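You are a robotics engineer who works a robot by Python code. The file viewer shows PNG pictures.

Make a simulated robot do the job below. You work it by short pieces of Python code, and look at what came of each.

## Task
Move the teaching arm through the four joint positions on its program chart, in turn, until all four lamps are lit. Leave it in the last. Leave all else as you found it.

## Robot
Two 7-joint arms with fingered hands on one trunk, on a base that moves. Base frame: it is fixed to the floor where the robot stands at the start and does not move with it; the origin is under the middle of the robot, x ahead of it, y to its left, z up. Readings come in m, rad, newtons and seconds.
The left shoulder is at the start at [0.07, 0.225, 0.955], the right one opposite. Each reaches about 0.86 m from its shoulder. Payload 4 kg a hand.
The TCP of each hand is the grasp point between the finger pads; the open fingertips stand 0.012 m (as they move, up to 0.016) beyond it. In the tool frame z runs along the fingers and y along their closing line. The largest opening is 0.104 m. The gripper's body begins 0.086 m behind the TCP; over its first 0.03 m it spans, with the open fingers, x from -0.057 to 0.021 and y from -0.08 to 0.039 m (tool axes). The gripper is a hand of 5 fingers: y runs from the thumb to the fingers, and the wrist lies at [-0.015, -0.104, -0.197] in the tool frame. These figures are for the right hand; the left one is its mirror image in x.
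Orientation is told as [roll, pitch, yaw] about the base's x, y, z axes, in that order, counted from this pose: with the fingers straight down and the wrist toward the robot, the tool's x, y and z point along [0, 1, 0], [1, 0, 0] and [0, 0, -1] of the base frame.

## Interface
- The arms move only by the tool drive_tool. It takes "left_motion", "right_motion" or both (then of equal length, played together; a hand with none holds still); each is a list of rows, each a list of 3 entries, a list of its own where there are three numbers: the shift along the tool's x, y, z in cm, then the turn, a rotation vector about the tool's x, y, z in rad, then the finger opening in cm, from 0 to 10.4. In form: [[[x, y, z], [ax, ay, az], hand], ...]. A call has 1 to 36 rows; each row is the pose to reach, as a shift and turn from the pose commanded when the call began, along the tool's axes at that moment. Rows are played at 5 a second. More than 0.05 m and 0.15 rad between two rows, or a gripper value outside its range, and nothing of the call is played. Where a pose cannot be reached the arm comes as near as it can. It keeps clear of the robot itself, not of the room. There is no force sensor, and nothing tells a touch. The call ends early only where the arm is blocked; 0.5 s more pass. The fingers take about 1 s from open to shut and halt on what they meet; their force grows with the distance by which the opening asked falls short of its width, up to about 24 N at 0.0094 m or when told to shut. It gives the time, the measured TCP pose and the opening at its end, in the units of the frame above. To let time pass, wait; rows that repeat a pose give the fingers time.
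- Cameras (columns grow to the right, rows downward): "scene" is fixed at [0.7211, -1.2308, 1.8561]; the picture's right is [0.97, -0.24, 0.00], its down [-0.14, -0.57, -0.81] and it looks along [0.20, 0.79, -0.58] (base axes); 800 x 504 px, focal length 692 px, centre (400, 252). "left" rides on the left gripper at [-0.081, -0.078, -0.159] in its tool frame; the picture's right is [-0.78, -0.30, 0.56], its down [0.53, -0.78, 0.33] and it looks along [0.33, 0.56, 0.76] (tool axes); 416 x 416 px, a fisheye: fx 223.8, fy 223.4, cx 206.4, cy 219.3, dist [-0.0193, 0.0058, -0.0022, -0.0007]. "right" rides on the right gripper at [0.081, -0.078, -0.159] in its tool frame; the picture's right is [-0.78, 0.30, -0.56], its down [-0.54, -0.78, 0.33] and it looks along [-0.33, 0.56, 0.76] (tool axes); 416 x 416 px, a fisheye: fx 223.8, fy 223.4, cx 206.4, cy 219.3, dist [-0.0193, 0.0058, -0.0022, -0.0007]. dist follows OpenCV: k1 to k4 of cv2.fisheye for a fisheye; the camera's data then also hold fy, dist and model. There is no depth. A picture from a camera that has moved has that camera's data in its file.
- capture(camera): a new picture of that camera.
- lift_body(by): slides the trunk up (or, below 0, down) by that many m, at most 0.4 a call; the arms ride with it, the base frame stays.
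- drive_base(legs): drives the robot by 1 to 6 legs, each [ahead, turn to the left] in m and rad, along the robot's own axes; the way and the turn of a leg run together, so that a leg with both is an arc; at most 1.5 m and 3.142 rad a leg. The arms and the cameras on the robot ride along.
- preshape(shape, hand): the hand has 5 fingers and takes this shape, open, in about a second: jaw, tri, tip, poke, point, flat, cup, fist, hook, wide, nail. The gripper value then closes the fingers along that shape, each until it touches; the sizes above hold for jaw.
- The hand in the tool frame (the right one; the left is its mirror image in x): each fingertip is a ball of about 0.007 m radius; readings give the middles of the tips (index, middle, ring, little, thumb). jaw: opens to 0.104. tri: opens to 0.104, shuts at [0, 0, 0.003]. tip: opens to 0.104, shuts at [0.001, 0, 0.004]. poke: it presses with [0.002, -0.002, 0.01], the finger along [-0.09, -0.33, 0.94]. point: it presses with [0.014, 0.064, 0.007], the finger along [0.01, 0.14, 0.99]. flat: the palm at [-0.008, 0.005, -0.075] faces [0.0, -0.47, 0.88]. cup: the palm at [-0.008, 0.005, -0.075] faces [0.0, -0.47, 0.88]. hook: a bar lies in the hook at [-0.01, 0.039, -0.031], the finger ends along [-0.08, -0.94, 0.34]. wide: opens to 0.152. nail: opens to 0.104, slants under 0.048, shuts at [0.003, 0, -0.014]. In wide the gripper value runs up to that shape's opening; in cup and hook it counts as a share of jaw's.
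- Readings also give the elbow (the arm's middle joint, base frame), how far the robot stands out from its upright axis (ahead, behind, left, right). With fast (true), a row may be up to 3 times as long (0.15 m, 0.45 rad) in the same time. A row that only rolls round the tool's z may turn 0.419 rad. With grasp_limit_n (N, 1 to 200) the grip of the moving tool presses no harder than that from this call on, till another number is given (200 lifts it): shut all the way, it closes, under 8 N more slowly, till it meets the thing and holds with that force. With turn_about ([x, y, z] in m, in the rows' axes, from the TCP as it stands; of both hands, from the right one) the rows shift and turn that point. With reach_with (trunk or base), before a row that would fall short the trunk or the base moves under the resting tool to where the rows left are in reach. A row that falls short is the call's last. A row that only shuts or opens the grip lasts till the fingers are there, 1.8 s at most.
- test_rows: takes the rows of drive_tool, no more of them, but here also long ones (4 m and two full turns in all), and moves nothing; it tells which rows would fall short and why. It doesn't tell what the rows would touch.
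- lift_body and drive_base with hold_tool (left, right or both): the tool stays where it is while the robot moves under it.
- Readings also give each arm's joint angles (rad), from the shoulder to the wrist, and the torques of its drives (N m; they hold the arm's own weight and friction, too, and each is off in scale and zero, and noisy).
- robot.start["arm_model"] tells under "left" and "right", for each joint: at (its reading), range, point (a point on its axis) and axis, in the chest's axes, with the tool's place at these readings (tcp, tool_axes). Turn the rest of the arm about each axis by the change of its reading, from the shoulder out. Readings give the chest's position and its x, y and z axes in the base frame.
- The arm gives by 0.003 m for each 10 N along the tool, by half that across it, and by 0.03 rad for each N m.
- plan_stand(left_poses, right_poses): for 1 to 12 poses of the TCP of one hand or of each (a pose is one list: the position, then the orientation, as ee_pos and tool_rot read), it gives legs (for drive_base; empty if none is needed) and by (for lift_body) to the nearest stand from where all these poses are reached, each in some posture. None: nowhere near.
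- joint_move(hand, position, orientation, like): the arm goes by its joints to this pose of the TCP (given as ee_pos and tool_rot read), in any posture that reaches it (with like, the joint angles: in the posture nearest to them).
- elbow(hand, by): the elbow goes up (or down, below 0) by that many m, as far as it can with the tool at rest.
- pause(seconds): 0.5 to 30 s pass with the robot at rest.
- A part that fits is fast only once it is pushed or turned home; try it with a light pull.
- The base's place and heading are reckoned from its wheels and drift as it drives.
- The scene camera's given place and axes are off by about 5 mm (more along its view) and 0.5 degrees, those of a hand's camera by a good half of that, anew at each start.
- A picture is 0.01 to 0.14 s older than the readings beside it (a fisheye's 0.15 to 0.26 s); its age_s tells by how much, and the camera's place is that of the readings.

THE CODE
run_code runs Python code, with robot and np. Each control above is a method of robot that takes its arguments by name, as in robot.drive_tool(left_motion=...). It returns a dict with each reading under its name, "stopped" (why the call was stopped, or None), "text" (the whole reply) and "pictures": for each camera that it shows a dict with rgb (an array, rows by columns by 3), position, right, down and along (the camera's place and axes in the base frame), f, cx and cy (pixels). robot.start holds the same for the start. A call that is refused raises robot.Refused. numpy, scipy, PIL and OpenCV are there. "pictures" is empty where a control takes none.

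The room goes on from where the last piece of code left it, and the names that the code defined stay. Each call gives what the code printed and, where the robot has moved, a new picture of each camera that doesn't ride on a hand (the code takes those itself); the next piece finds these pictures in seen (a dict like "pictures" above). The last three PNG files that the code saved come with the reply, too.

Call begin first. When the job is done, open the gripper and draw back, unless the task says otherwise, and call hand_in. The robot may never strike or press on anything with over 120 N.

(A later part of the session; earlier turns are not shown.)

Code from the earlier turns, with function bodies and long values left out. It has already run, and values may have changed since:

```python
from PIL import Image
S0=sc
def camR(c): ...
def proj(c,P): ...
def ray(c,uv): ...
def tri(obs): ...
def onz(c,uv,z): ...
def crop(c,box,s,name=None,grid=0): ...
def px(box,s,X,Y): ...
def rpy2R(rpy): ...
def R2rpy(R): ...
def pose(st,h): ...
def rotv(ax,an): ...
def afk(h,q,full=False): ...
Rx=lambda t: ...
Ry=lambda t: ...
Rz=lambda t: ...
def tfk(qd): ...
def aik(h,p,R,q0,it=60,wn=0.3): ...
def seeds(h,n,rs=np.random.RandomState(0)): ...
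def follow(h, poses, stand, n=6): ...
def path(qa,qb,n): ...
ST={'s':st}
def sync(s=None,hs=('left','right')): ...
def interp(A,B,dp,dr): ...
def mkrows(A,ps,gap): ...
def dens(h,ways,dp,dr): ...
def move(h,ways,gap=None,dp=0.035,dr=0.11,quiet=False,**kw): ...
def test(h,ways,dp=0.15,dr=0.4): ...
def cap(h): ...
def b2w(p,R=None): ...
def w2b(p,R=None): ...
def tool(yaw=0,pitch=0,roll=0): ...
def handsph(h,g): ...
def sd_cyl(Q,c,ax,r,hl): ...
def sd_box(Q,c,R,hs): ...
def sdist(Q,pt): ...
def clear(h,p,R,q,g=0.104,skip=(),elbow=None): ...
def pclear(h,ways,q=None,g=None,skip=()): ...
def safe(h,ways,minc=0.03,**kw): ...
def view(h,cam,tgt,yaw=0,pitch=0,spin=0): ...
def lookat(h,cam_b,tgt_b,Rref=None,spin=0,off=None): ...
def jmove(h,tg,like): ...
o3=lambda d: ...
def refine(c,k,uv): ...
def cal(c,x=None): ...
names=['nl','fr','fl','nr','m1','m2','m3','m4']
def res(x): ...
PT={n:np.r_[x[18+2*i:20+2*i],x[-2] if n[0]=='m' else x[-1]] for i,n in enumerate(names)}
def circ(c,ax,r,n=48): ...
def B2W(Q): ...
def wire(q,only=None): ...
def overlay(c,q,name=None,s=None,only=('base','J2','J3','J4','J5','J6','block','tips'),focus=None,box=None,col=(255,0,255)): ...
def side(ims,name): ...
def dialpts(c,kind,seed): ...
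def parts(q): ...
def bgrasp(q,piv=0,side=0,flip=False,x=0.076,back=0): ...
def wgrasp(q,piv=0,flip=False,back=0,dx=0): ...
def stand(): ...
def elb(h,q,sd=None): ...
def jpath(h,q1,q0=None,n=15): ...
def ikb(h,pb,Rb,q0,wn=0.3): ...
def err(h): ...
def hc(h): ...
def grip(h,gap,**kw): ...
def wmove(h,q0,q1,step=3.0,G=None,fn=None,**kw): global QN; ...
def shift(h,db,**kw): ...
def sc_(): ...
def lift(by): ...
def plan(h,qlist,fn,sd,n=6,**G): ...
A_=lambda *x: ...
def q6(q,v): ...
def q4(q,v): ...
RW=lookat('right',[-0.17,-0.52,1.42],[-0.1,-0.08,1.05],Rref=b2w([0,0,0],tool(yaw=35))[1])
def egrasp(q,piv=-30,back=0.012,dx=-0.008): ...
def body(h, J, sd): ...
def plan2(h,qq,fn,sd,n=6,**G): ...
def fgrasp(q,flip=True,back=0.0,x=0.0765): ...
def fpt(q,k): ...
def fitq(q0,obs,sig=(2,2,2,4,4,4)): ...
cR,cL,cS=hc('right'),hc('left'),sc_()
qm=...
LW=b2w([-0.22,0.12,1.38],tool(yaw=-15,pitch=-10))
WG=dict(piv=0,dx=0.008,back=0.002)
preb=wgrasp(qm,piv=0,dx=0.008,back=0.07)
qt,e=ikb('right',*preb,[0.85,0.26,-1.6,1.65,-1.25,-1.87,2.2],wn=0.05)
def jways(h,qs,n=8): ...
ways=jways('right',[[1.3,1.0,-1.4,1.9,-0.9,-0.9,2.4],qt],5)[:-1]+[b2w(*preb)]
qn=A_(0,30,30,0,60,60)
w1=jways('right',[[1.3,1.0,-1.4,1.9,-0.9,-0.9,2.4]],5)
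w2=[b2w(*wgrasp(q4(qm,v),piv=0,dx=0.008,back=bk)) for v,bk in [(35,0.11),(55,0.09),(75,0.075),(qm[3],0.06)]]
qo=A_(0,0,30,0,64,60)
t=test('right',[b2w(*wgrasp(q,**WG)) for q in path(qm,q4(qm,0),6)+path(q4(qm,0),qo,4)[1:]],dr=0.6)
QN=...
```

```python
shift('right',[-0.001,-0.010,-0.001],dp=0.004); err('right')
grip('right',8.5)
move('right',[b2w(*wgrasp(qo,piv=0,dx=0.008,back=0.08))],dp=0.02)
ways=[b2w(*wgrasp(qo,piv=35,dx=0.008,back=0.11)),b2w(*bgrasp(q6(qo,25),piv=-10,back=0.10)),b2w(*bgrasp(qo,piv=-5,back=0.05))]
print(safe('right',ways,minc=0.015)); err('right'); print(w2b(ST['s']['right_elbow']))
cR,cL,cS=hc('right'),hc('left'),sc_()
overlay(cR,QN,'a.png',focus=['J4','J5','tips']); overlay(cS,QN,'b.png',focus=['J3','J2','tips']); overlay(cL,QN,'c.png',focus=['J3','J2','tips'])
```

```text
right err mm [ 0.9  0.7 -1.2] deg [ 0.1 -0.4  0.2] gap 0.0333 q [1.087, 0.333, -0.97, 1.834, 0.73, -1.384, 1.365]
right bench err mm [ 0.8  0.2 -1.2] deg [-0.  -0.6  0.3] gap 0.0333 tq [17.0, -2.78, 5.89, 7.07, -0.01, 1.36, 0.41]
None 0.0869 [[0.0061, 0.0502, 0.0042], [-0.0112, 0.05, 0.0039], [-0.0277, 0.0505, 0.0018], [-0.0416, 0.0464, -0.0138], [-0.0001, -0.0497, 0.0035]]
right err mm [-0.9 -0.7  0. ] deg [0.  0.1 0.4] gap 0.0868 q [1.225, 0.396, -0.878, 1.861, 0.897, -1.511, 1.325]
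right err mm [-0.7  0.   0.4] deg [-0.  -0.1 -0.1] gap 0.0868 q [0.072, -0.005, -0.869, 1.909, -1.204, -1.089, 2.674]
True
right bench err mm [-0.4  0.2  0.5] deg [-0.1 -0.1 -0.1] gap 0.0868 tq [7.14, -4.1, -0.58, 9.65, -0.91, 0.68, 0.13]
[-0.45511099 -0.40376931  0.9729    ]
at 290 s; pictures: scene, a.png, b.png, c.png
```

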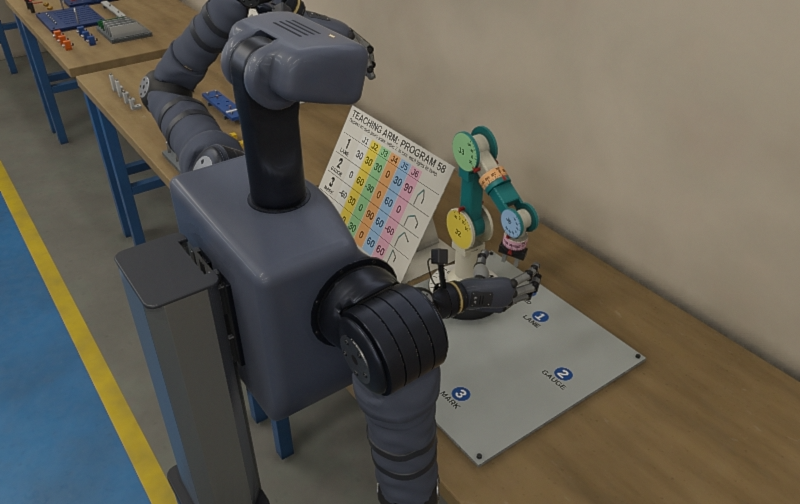

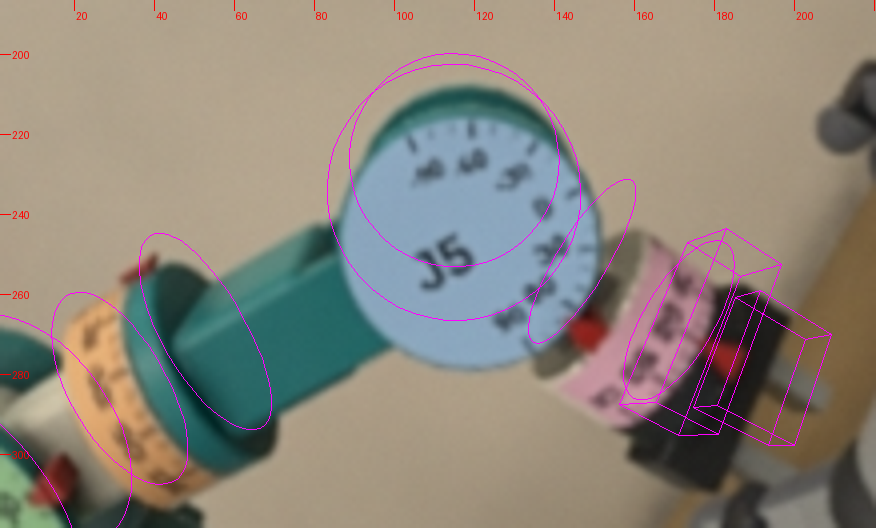

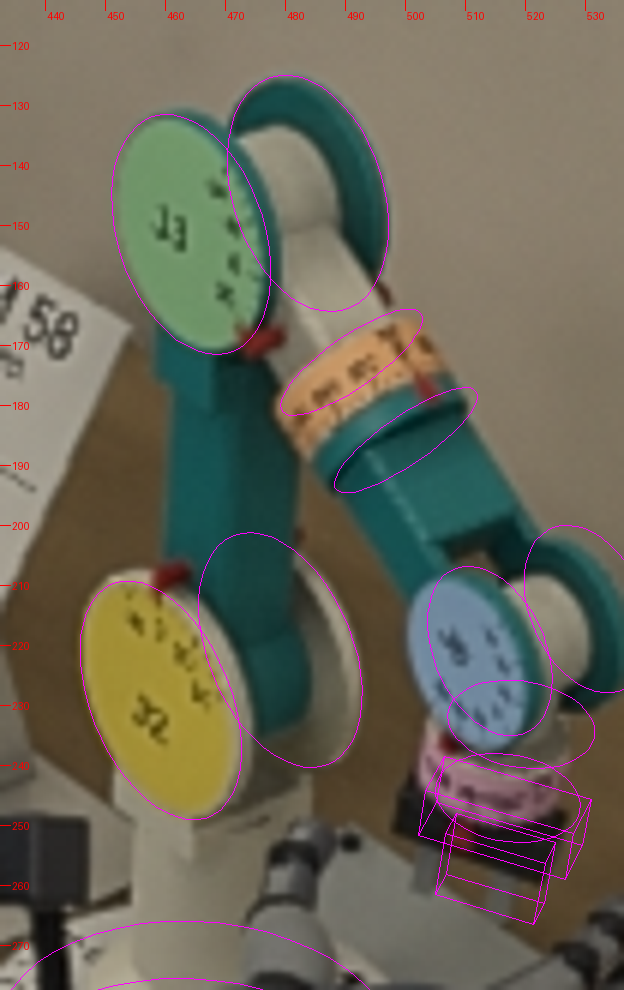

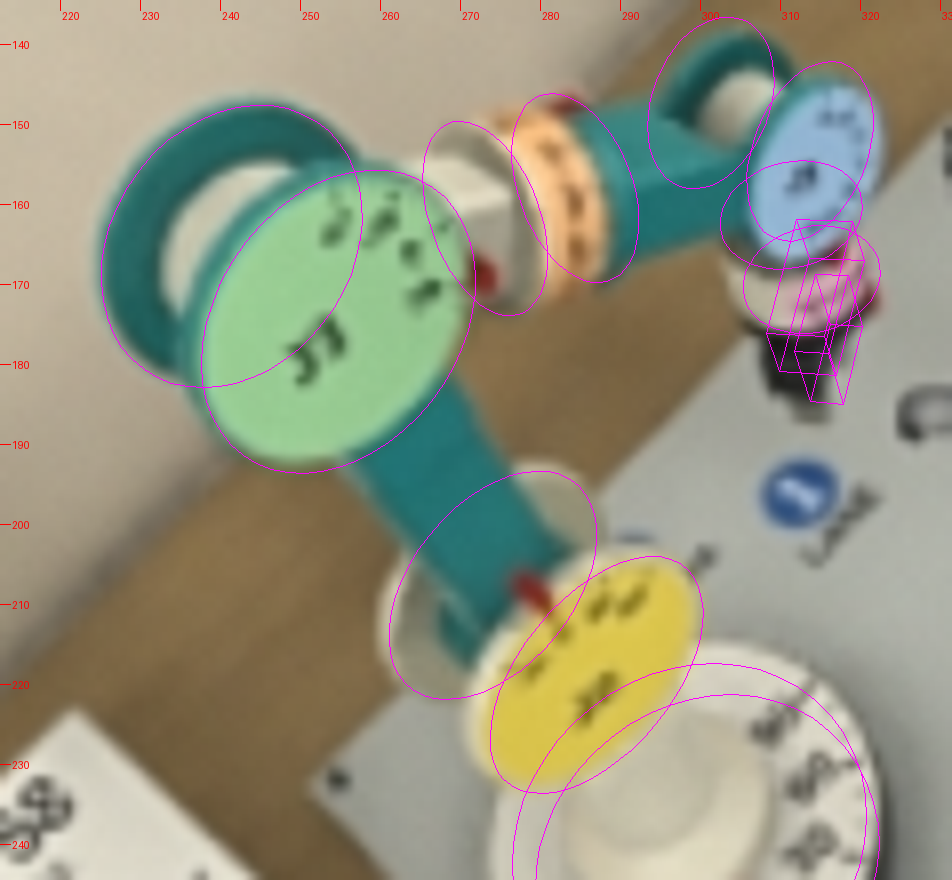

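```python
robot.pause(seconds=0.5)
cR,cL,cS=hc('right'),hc('left'),sc_()
print(ST['s']['robot x, y, heading'])
for c in [cL,cR]:
    for k in names:
        uv=proj(cal(c),PT[k])[0]
        if 15<uv[0]<400 and 15<uv[1]<400: print(c['h'],k,uv.round(1),(refine(c,k,uv)-uv).round(1))
qp=fitq(qo,[(cR,'J5n',(4,13),3),(cR,'block',(4,13),3),(cS,'J5n',(-3.5,2),0.4),(cS,'J3n',(0,0),0.4),(cS,'block',(-4,0.5),0.7),(cL,'J5n',(1,2.5),2)],sig=(2,2,3,2,3,4)); QN=qp.copy()
side([overlay(cR,QN,focus=['J4','J5','tips'],s=5),overlay(cS,QN,focus=['J3','J2','tips'],s=5)],'a.png'); crop(cR,(125,225,205,315),11,'b.png',10)
```

```text
[0.7025, -0.4568, 0.373]
left nl [334.1 321.7] [-0.3 -0.2]
left fr [332.5 151.7] [-0.5  0.1]
left fl [255.  232.6] [-1.1  0.5]
left m1 [313.3 196.5] [-0.7 -0.3]
left m2 [356.4 179.1] [0. 0.]
left m3 [389.  227.3] [-0.4 -0.2]
left m4 [291.7 206.1] [0. 0.]
right fr [286.1 197. ] [0. 0.]
right fl [184.7 363.6] [0. 0.]
right m1 [261.1 292.8] [0. 0.]
right m2 [334.7 231.4] [0. 0.]
right m4 [229.5 316.7] [0. 0.]
[-1.1 -0.2 32.9  0.5 64.7 60. ] [ 0.  -1.  -0.9 -0.9  0.4  0.8 -0.9 -0.5 -0.4  0.4 -0.4  0.7 -0.6 -0.1
  1.   0.2  0.2  0. ]
at 290 s; pictures: scene, a.png, b.png
```

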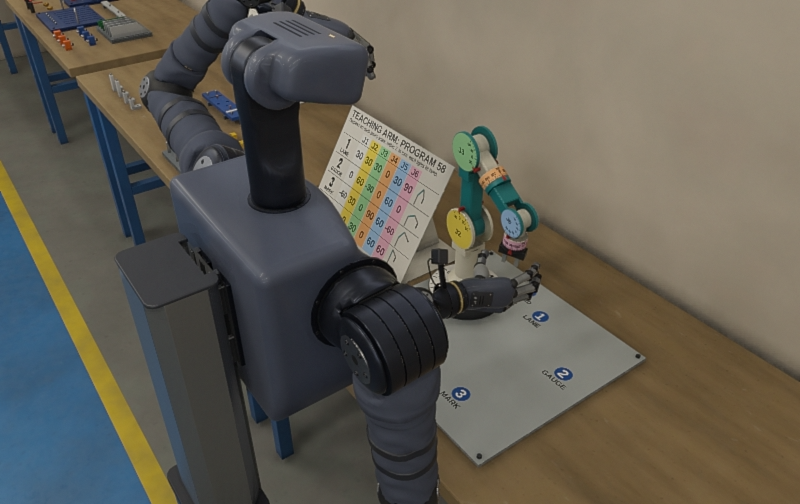

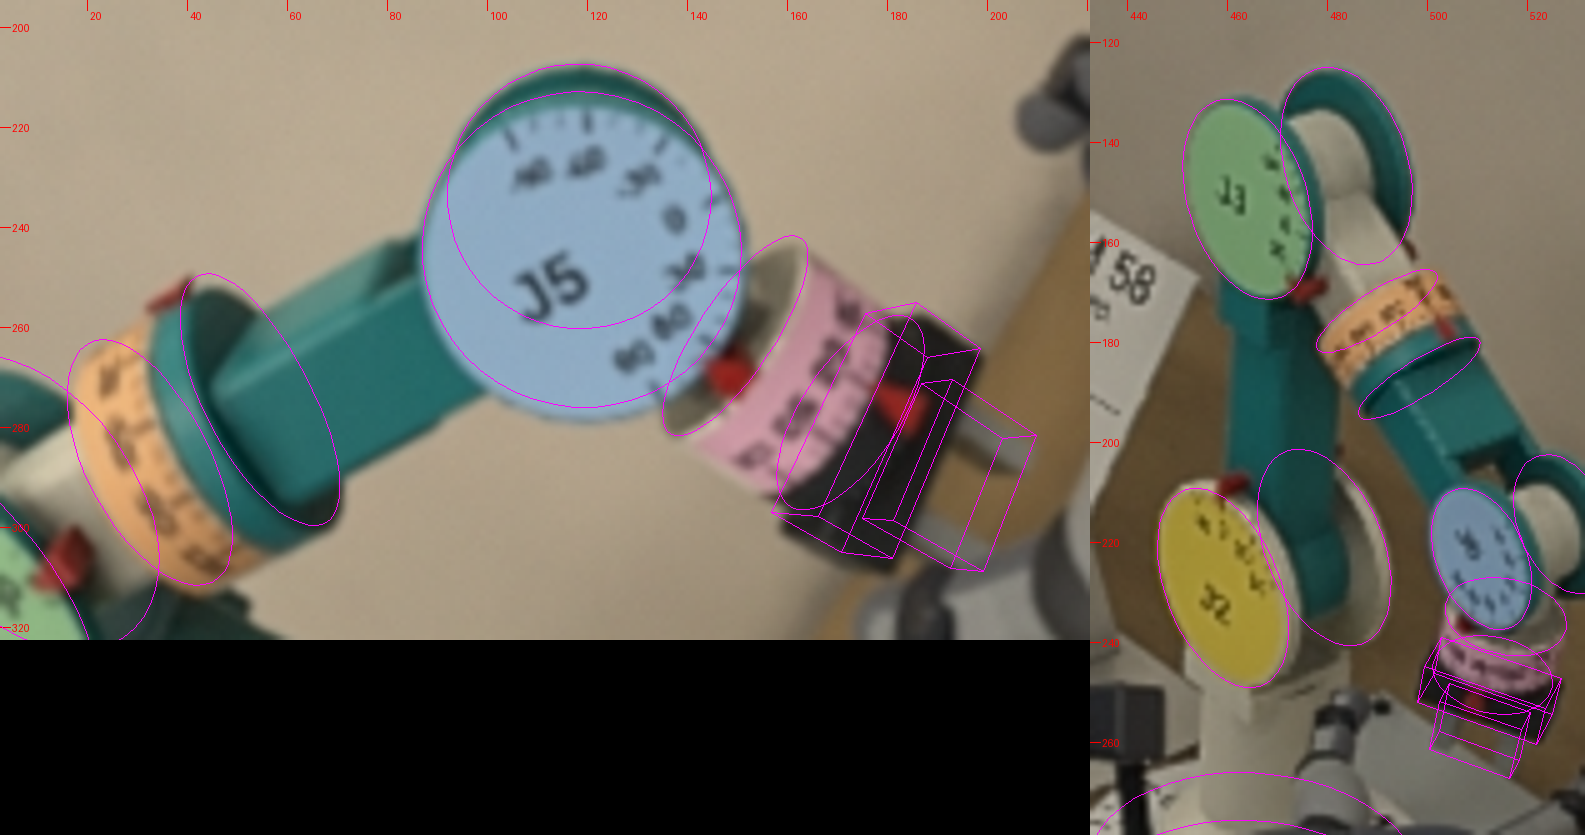

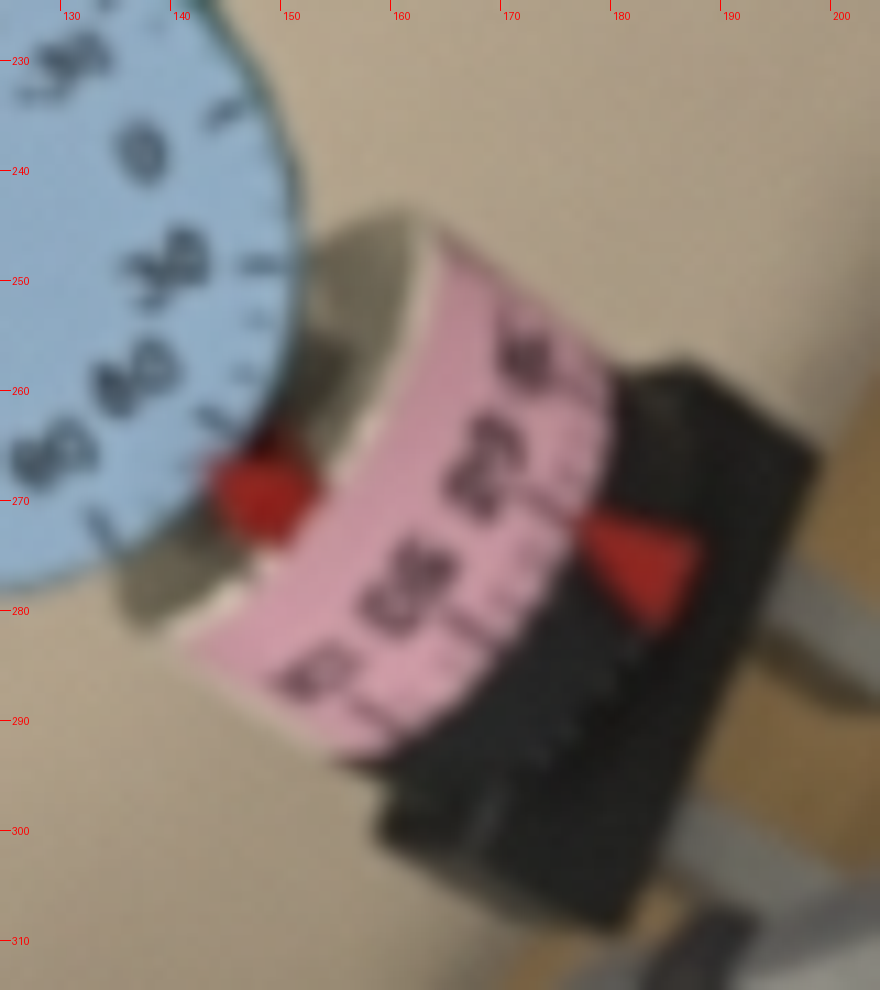

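```python
BG=dict(piv=-5,x=0.076,back=0.001)
qq_=qp.copy(); qq_[4]=59.7; qq_[3]=0
print(clear('right',*bgrasp(qp,**BG),qp,0.085))
t=test('right',[b2w(*bgrasp(qp,piv=-5,back=0.04)),b2w(*bgrasp(qp,**BG)),b2w(*bgrasp(qq_,**BG))])
if 'every row' in t['text']:
    move('right',[b2w(*bgrasp(qp,piv=-5,back=0.04)),b2w(*bgrasp(qp,**BG))],dp=0.012); err('right')
    grip('right',3.6)
    i0=overlay(hc('right'),QN,focus=['J5','tips'],s=5)
    wmove('right',qp,qq_,step=1.5,G=BG,fn=bgrasp)
    i1=overlay(hc('right'),QN,focus=['J5','tips'],s=5)
    grip('right',8.5)
    move('right',[b2w(*bgrasp(qq_,piv=-5,back=0.05))],dp=0.015); err('right')
    side([i0,i1],'a.png'); cR=hc('right'); crop(cR,(80,195,215,315),8,'b.png',10); overlay(sc_(),QN,'c.png',focus=['J3','J2','tips','J5'])
```

```text
(0.0175, 'block', 20)
3 every row is in reach
right fingertips at the last pose, as now bent (base frame): [[1.244, -0.229, 1.067], [1.243, -0.23, 1.05], [1.24, -0.233, 1.034], [1.227, -0.243, 1.021], [1.166, -0.167, 1.065]]
right err mm [-1.6 -0.7  0.3] deg [ 0.2  0.1 -0.1] gap 0.0868 q [0.276, -0.038, -0.967, 1.688, -1.148, -1.201, 2.864]
right bench err mm [-1.2  0.3  0.5] deg [ 0.1 -0.  -0.1] gap 0.0868 tq [8.84, -6.2, 0.62, 9.63, -0.91, 0.61, 0.09]
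None 0.0435 [[0.0069, 0.0301, 0.0032], [-0.0116, 0.0292, 0.0038], [-0.0265, 0.0221, -0.0004], [-0.0435, 0.0253, -0.0123], [0.0015, -0.0328, 0.0031]]
right err mm [-0.5 -1.5 -1.2] deg [ 0.3  0.2 -0. ] gap 0.0434 q [0.278, -0.017, -0.965, 1.714, -1.133, -1.206, 2.77]
right bench err mm [-1.  -1.3 -1.3] deg [ 0.2  0.2 -0. ] gap 0.0434 tq [10.41, -6.04, -0.12, 10.38, -1.55, 0.92, 0.1]
elbow [-0.391 -0.398  0.991]
None 0.086 [[0.006, 0.0505, 0.0039], [-0.0102, 0.05, 0.0043], [-0.0286, 0.05, -0.0008], [-0.043, 0.0488, -0.0153], [-0.0002, -0.0504, 0.003]]
right err mm [-0.6 -1.7  0.1] deg [-0.2  0.   0. ] gap 0.086 q [0.182, 0.068, -1.002, 1.887, -1.161, -1.255, 2.728]
right bench err mm [-1.1 -1.3  0. ] deg [-0.1  0.   0. ] gap 0.086 tq [7.51, -4.71, 0.57, 9.55, -0.97, 0.59, 0.12]
at 301 s; pictures: scene, a.png, b.png, c.png
```

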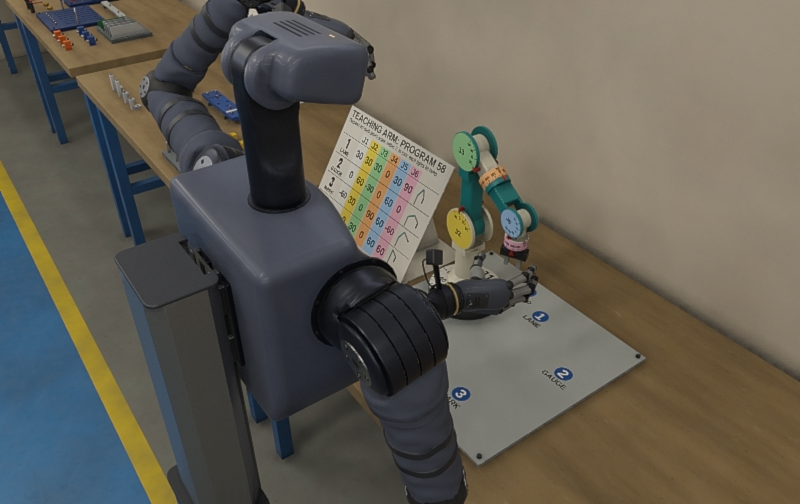

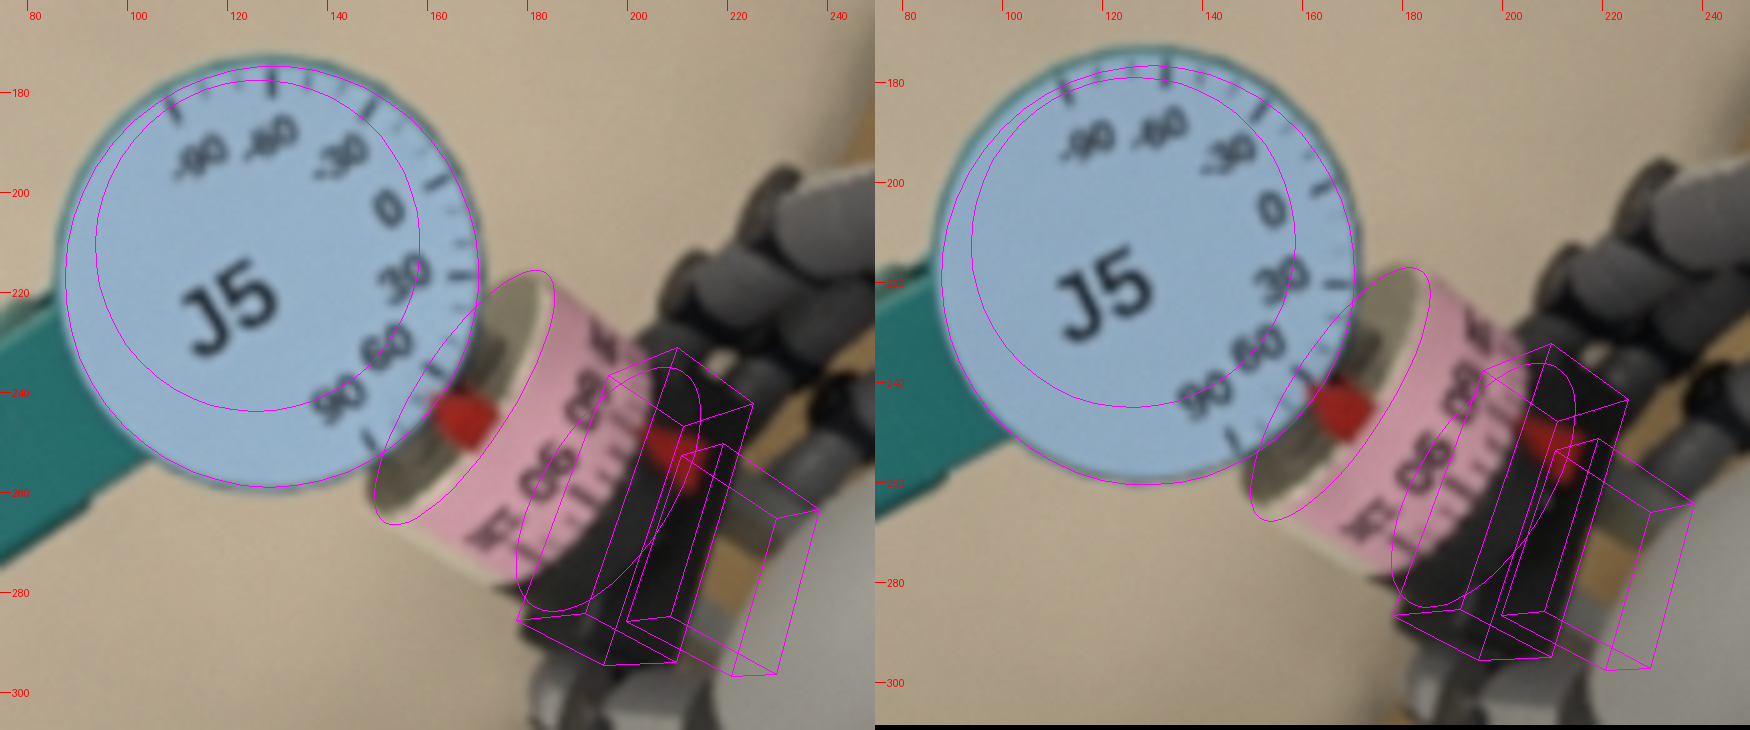

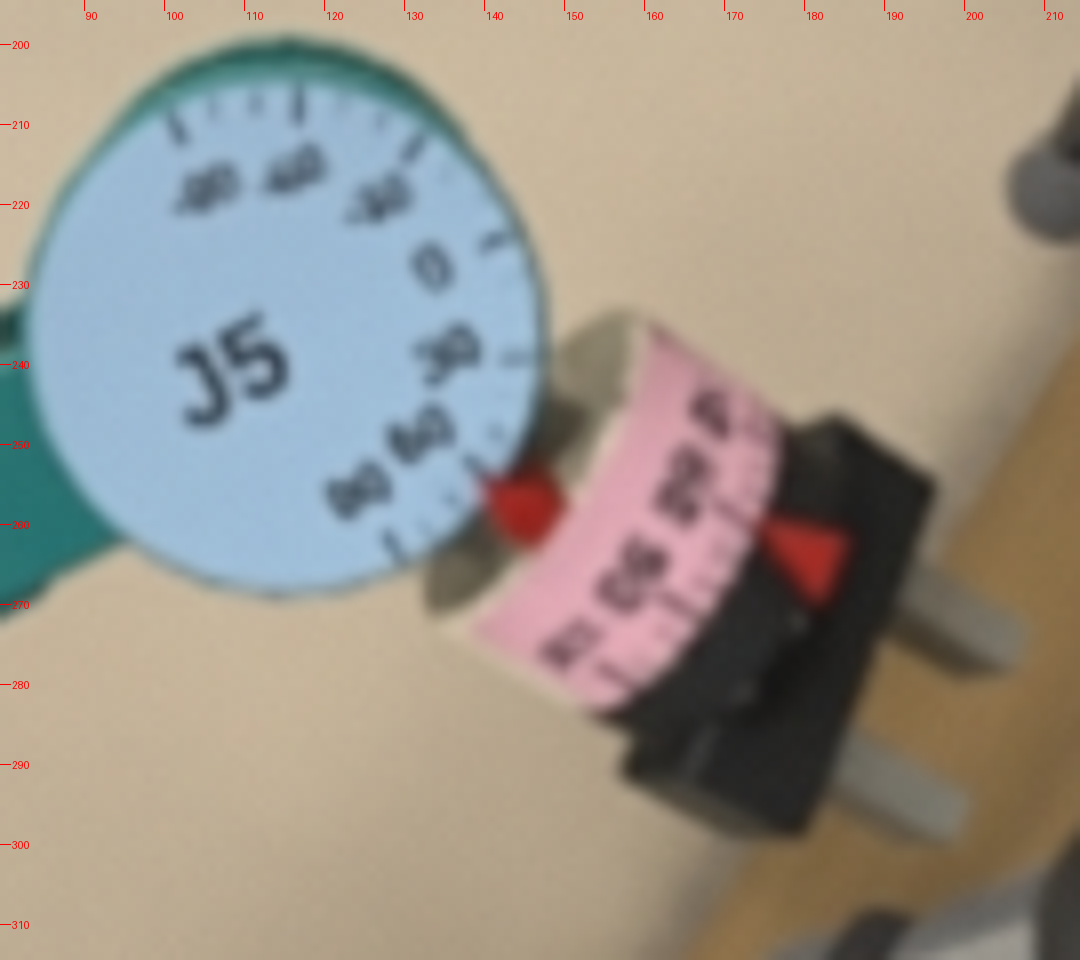

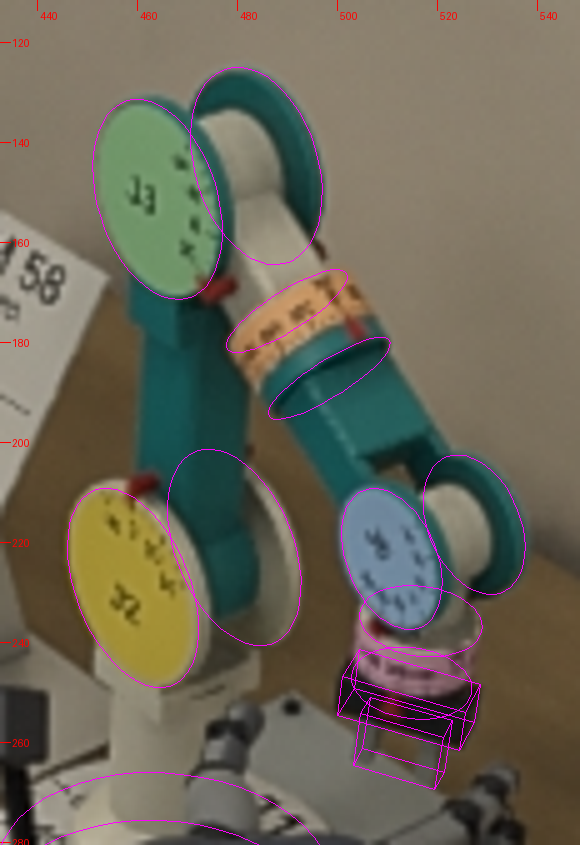

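```python
qq_[4]=61; QN=qq_.copy()
ways=[b2w(*bgrasp(q6(qq_,25),piv=-10,back=0.11)),b2w(*wgrasp(qq_,piv=35,dx=0.008,back=0.14)),RW]
ok=safe('right',ways,minc=0.015)
EG=dict(piv=0,back=0.010,dx=-0.008)
pre=b2w(*egrasp(qq_,piv=0,back=0.10))
qr=qq_.copy(); qr[0]=61.5
t=test('left',[pre]+[b2w(*egrasp(q,**EG)) for q in path(qq_,qr,5)]+[b2w(*egrasp(qr,piv=0,back=0.1))])
if ok and 'every row' in t['text'] and safe('left',[pre],gap=9.0,minc=0.02):
    move('left',[b2w(*egrasp(qq_,**EG))],dp=0.015); err('left')
    grip('left',3.4)
    wmove('left',qq_,(qq_+qr)/2,step=2,G=EG,fn=egrasp)
    overlay(hc('left'),QN,'a.png',box=(100,80,416,400)); overlay(sc_(),QN,'b.png')
```

```text
right err mm [-1.6 -0.7 -0.8] deg [ 0.  -0.   0.1] gap 0.086 q [1.567, 1.229, -1.227, 1.735, 2.253, -1.403, -0.284]
8 every row is in reach
left fingertips at the last pose, as now bent (base frame): [[1.174, -0.019, 1.329], [1.157, -0.017, 1.329], [1.14, -0.015, 1.333], [1.125, -0.013, 1.349], [1.155, -0.123, 1.33]]
left err mm [ 0.5 -0.5  1.8] deg [ 0.1 -0.3 -0.1] gap 0.0909 q [2.257, 0.771, -1.784, 1.717, 1.58, -1.37, 0.929]
left err mm [ 0.4 -1.7  1.5] deg [ 0.  -0.  -0.1] gap 0.0909 q [2.136, 0.833, -1.859, 1.885, 1.412, -1.246, 1.07]
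left bench err mm [-0.5 -1.6  1.8] deg [ 0.  -0.1 -0.1] gap 0.0909 tq [13.95, -1.95, 6.27, -2.67, -0.58, 0.24, 0.0]
None 0.0426 [[-0.0057, 0.03, 0.0036], [0.0107, 0.0311, 0.0041], [0.0281, 0.0308, 0.0002], [0.0423, 0.0282, -0.0124], [-0.0001, -0.0313, 0.0036]]
left err mm [2.5 0.3 2. ] deg [ 0.2 -0.1 -1.1] gap 0.0419 q [2.166, 0.665, -1.911, 1.82, 1.375, -1.52, 1.613]
left bench err mm [ 2.5 -0.5  2. ] deg [ 0.1 -0.2 -0.9] gap 0.0419 tq [13.8, -1.27, 5.24, -1.57, 0.31, -0.71, 0.17]
elbow [-0.26   0.215  1.45 ]
at 316 s; pictures: scene, a.png, b.png
```

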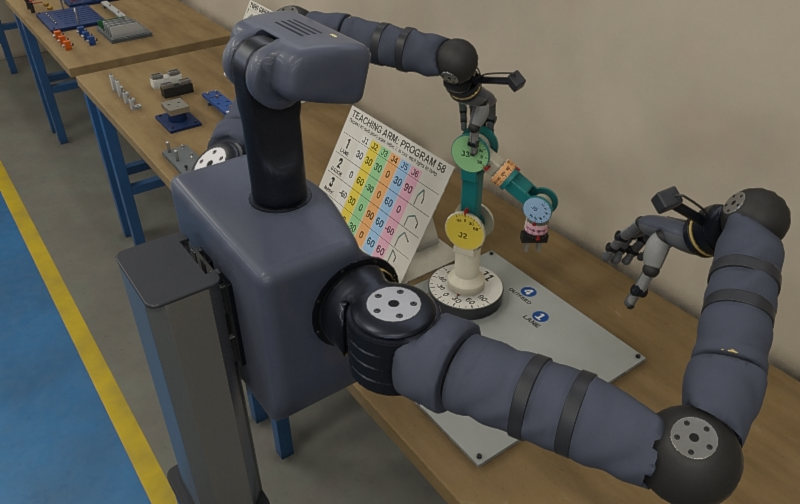

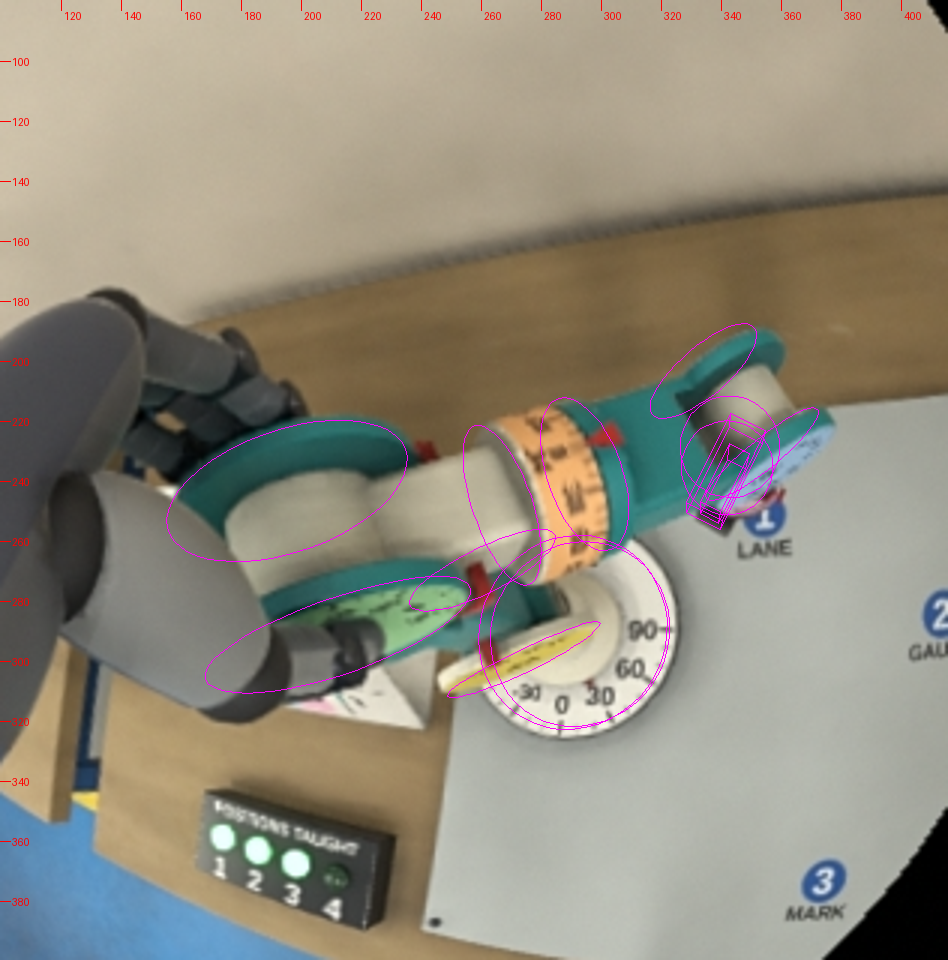

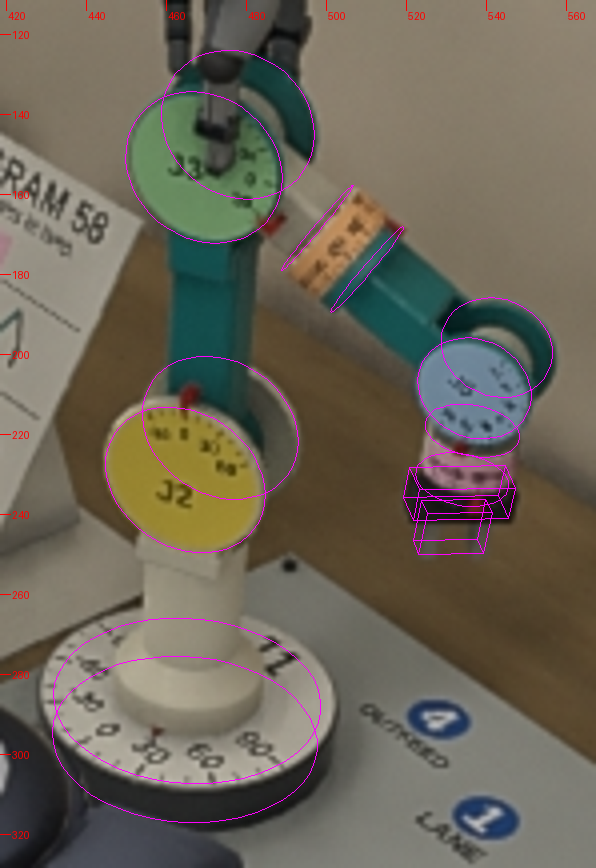

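```python
qr[0]=62.5
wmove('left',QN,qr,step=2,G=EG,fn=egrasp)
qs_=qr.copy(); qs_[0]=60.5
wmove('left',qr,qs_,step=2,G=EG,fn=egrasp)
grip('left',9.0)
move('left',[b2w(*egrasp(qs_,piv=0,back=0.10))],dp=0.02); err('left')
QN=qs_.copy(); QN[0]=60
robot.pause(seconds=1)
overlay(hc('left'),QN,'a.png',box=(100,120,416,416)); overlay(sc_(),QN,'b.png'); overlay(hc('right'),QN,'c.png',box=(80,60,280,220))
```

```text
left err mm [0.4 0.8 2.5] deg [ 0.4 -0.  -0.8] gap 0.0416 q [2.155, 0.478, -1.962, 1.623, 1.51, -1.784, 2.061]
left bench err mm [0.5 0.8 2.5] deg [ 0.4 -0.1 -0.8] gap 0.0416 tq [15.14, -0.51, 5.1, -2.04, 0.58, -0.84, 0.17]
elbow [-0.235  0.168  1.463]
left err mm [0.5 1.3 1.7] deg [ 0.1  0.1 -0.2] gap 0.0416 q [2.155, 0.485, -1.957, 1.632, 1.504, -1.773, 2.04]
left bench err mm [1.1 1.  1.7] deg [ 0.1  0.  -0.2] gap 0.0417 tq [14.75, -1.22, 5.82, -1.44, 0.72, -0.41, 0.1]
elbow [-0.238  0.167  1.466]
None 0.0908 [[-0.006, 0.0519, 0.0039], [0.0107, 0.0524, 0.0043], [0.0272, 0.0527, 0.0005], [0.0432, 0.0514, -0.0162], [0.0003, -0.054, 0.0033]]
left err mm [-0.1 -1.   1.2] deg [ 0.1 -0.  -0.2] gap 0.0908 q [2.334, 0.422, -1.991, 1.477, 1.639, -1.822, 1.878]
left bench err mm [-0.8 -1.   1.1] deg [ 0.1 -0.1 -0.2] gap 0.0908 tq [15.06, 0.69, 4.36, -3.75, -0.7, -0.29, 0.03]
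at 327 s; pictures: scene, a.png, b.png, c.png
```

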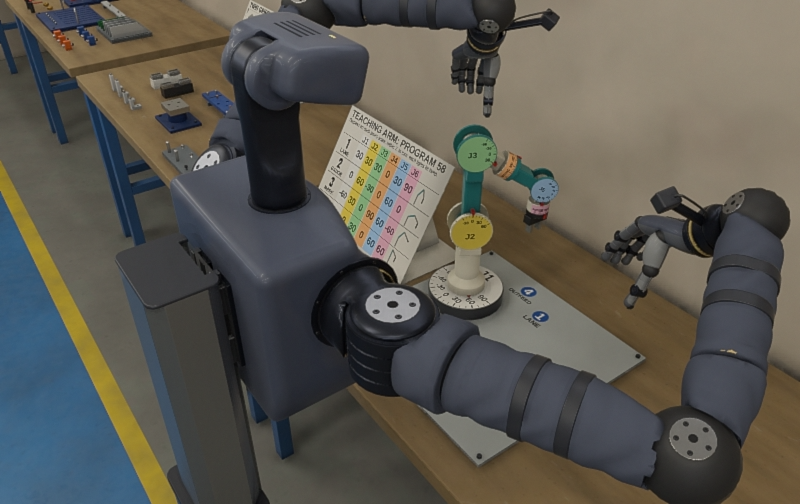

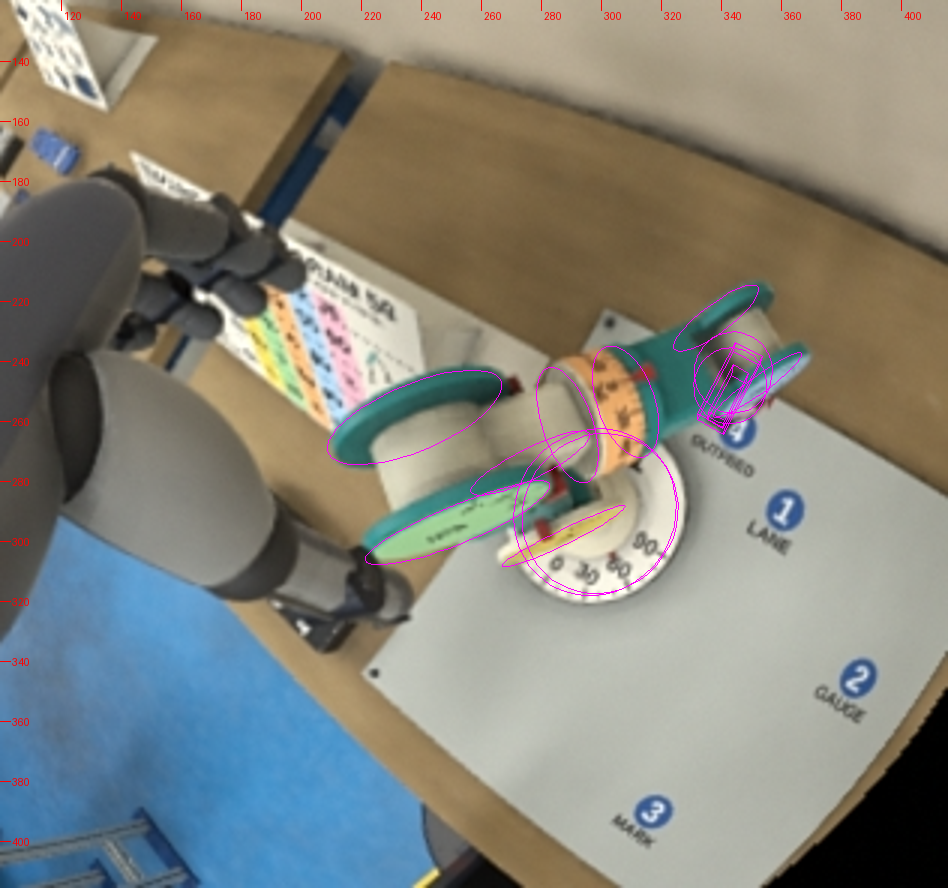

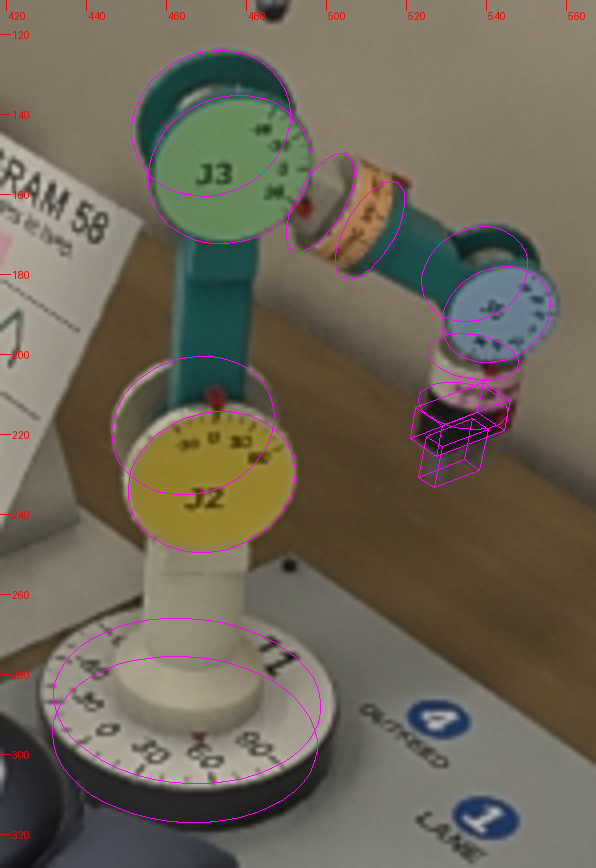

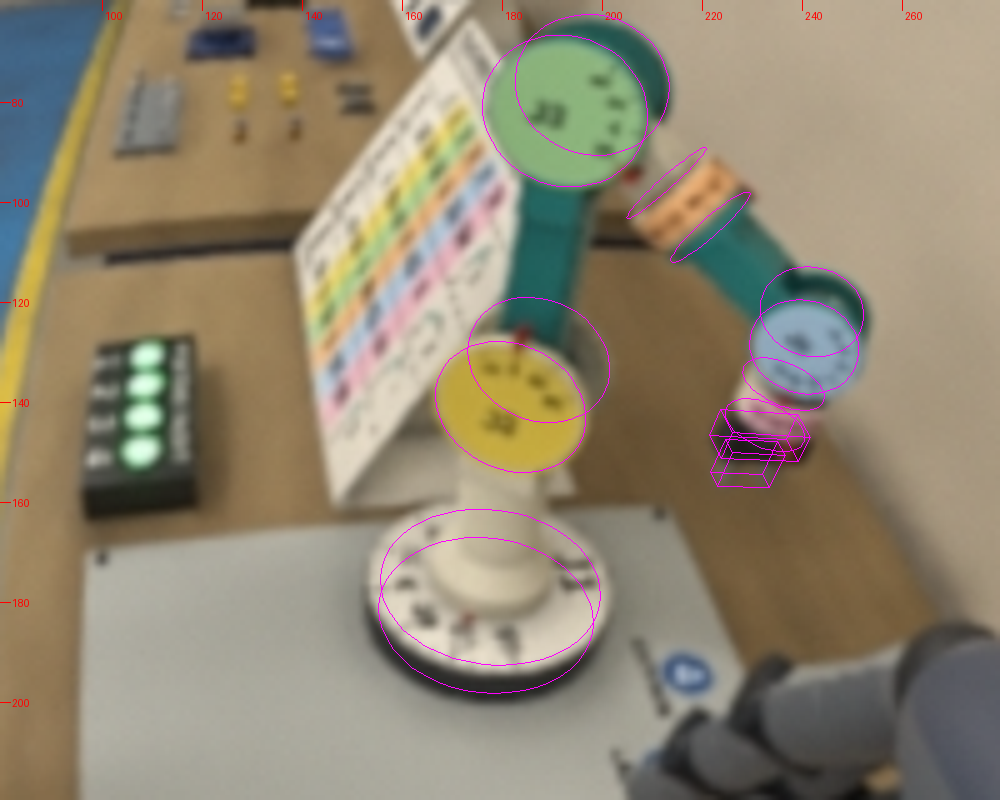

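```python
print(safe('left',[b2w([-0.08,0.06,1.40],tool(yaw=25,pitch=-5)),LW],gap=10.4))
print(safe('right',[b2w([-0.15,-0.56,1.33],tool(yaw=25,pitch=-25))],gap=10.4))
s=robot.drive_base(legs=[[-0.28,0]]); sync(s); print(s['stopped'],s['robot x, y, heading'])
robot.pause(seconds=8)
cS=sc_(); overlay(cS,QN,'a.png')
crop(hc('left'),(150,0,416,330),3,'b.png')
d=np.abs(cS['rgb'].astype(int)-S0['rgb'].astype(int)).max(2); Image.fromarray(np.clip(d*3,0,255).astype(np.uint8)).save('c.png')
```

```text
left err mm [-0.2 -0.9  0.2] deg [-0.1 -0.2 -0.4] gap 0.0984 q [2.691, 1.506, -1.632, 2.217, 1.888, -1.628, 0.56]
True
right err mm [ 1.8 -0.2 -0.4] deg [0.1 0.  0.2] gap 0.0975 q [1.707, 1.813, -1.091, 2.164, 1.923, -1.005, -0.005]
True
None [0.4375, -0.5606, 0.376]
at 342 s; pictures: scene, a.png, b.png, c.png
```

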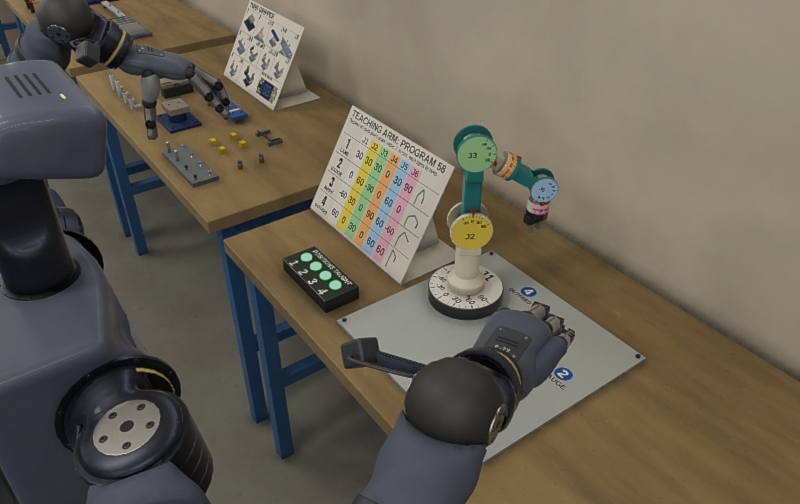

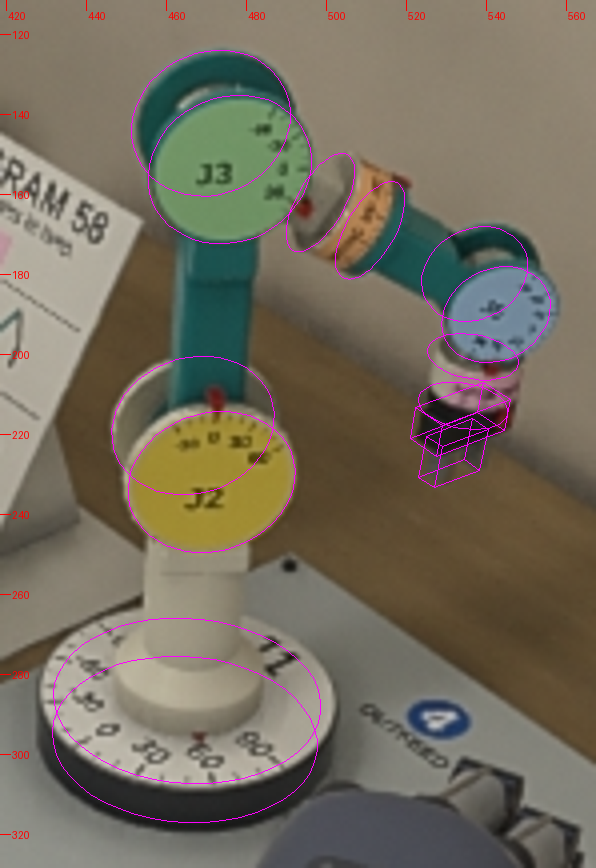

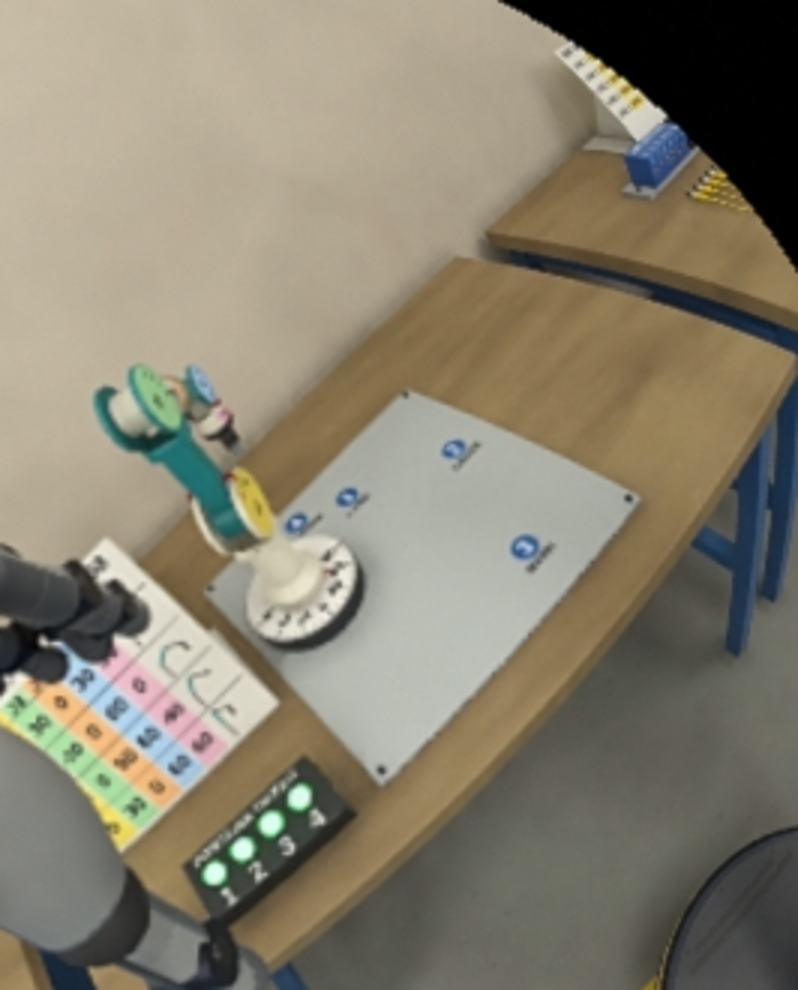

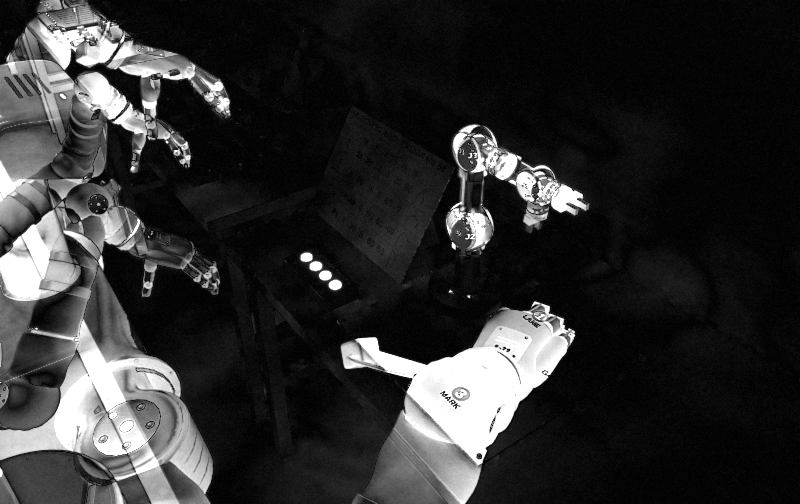

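Request:
hand_in()

```text
Handed in.
```

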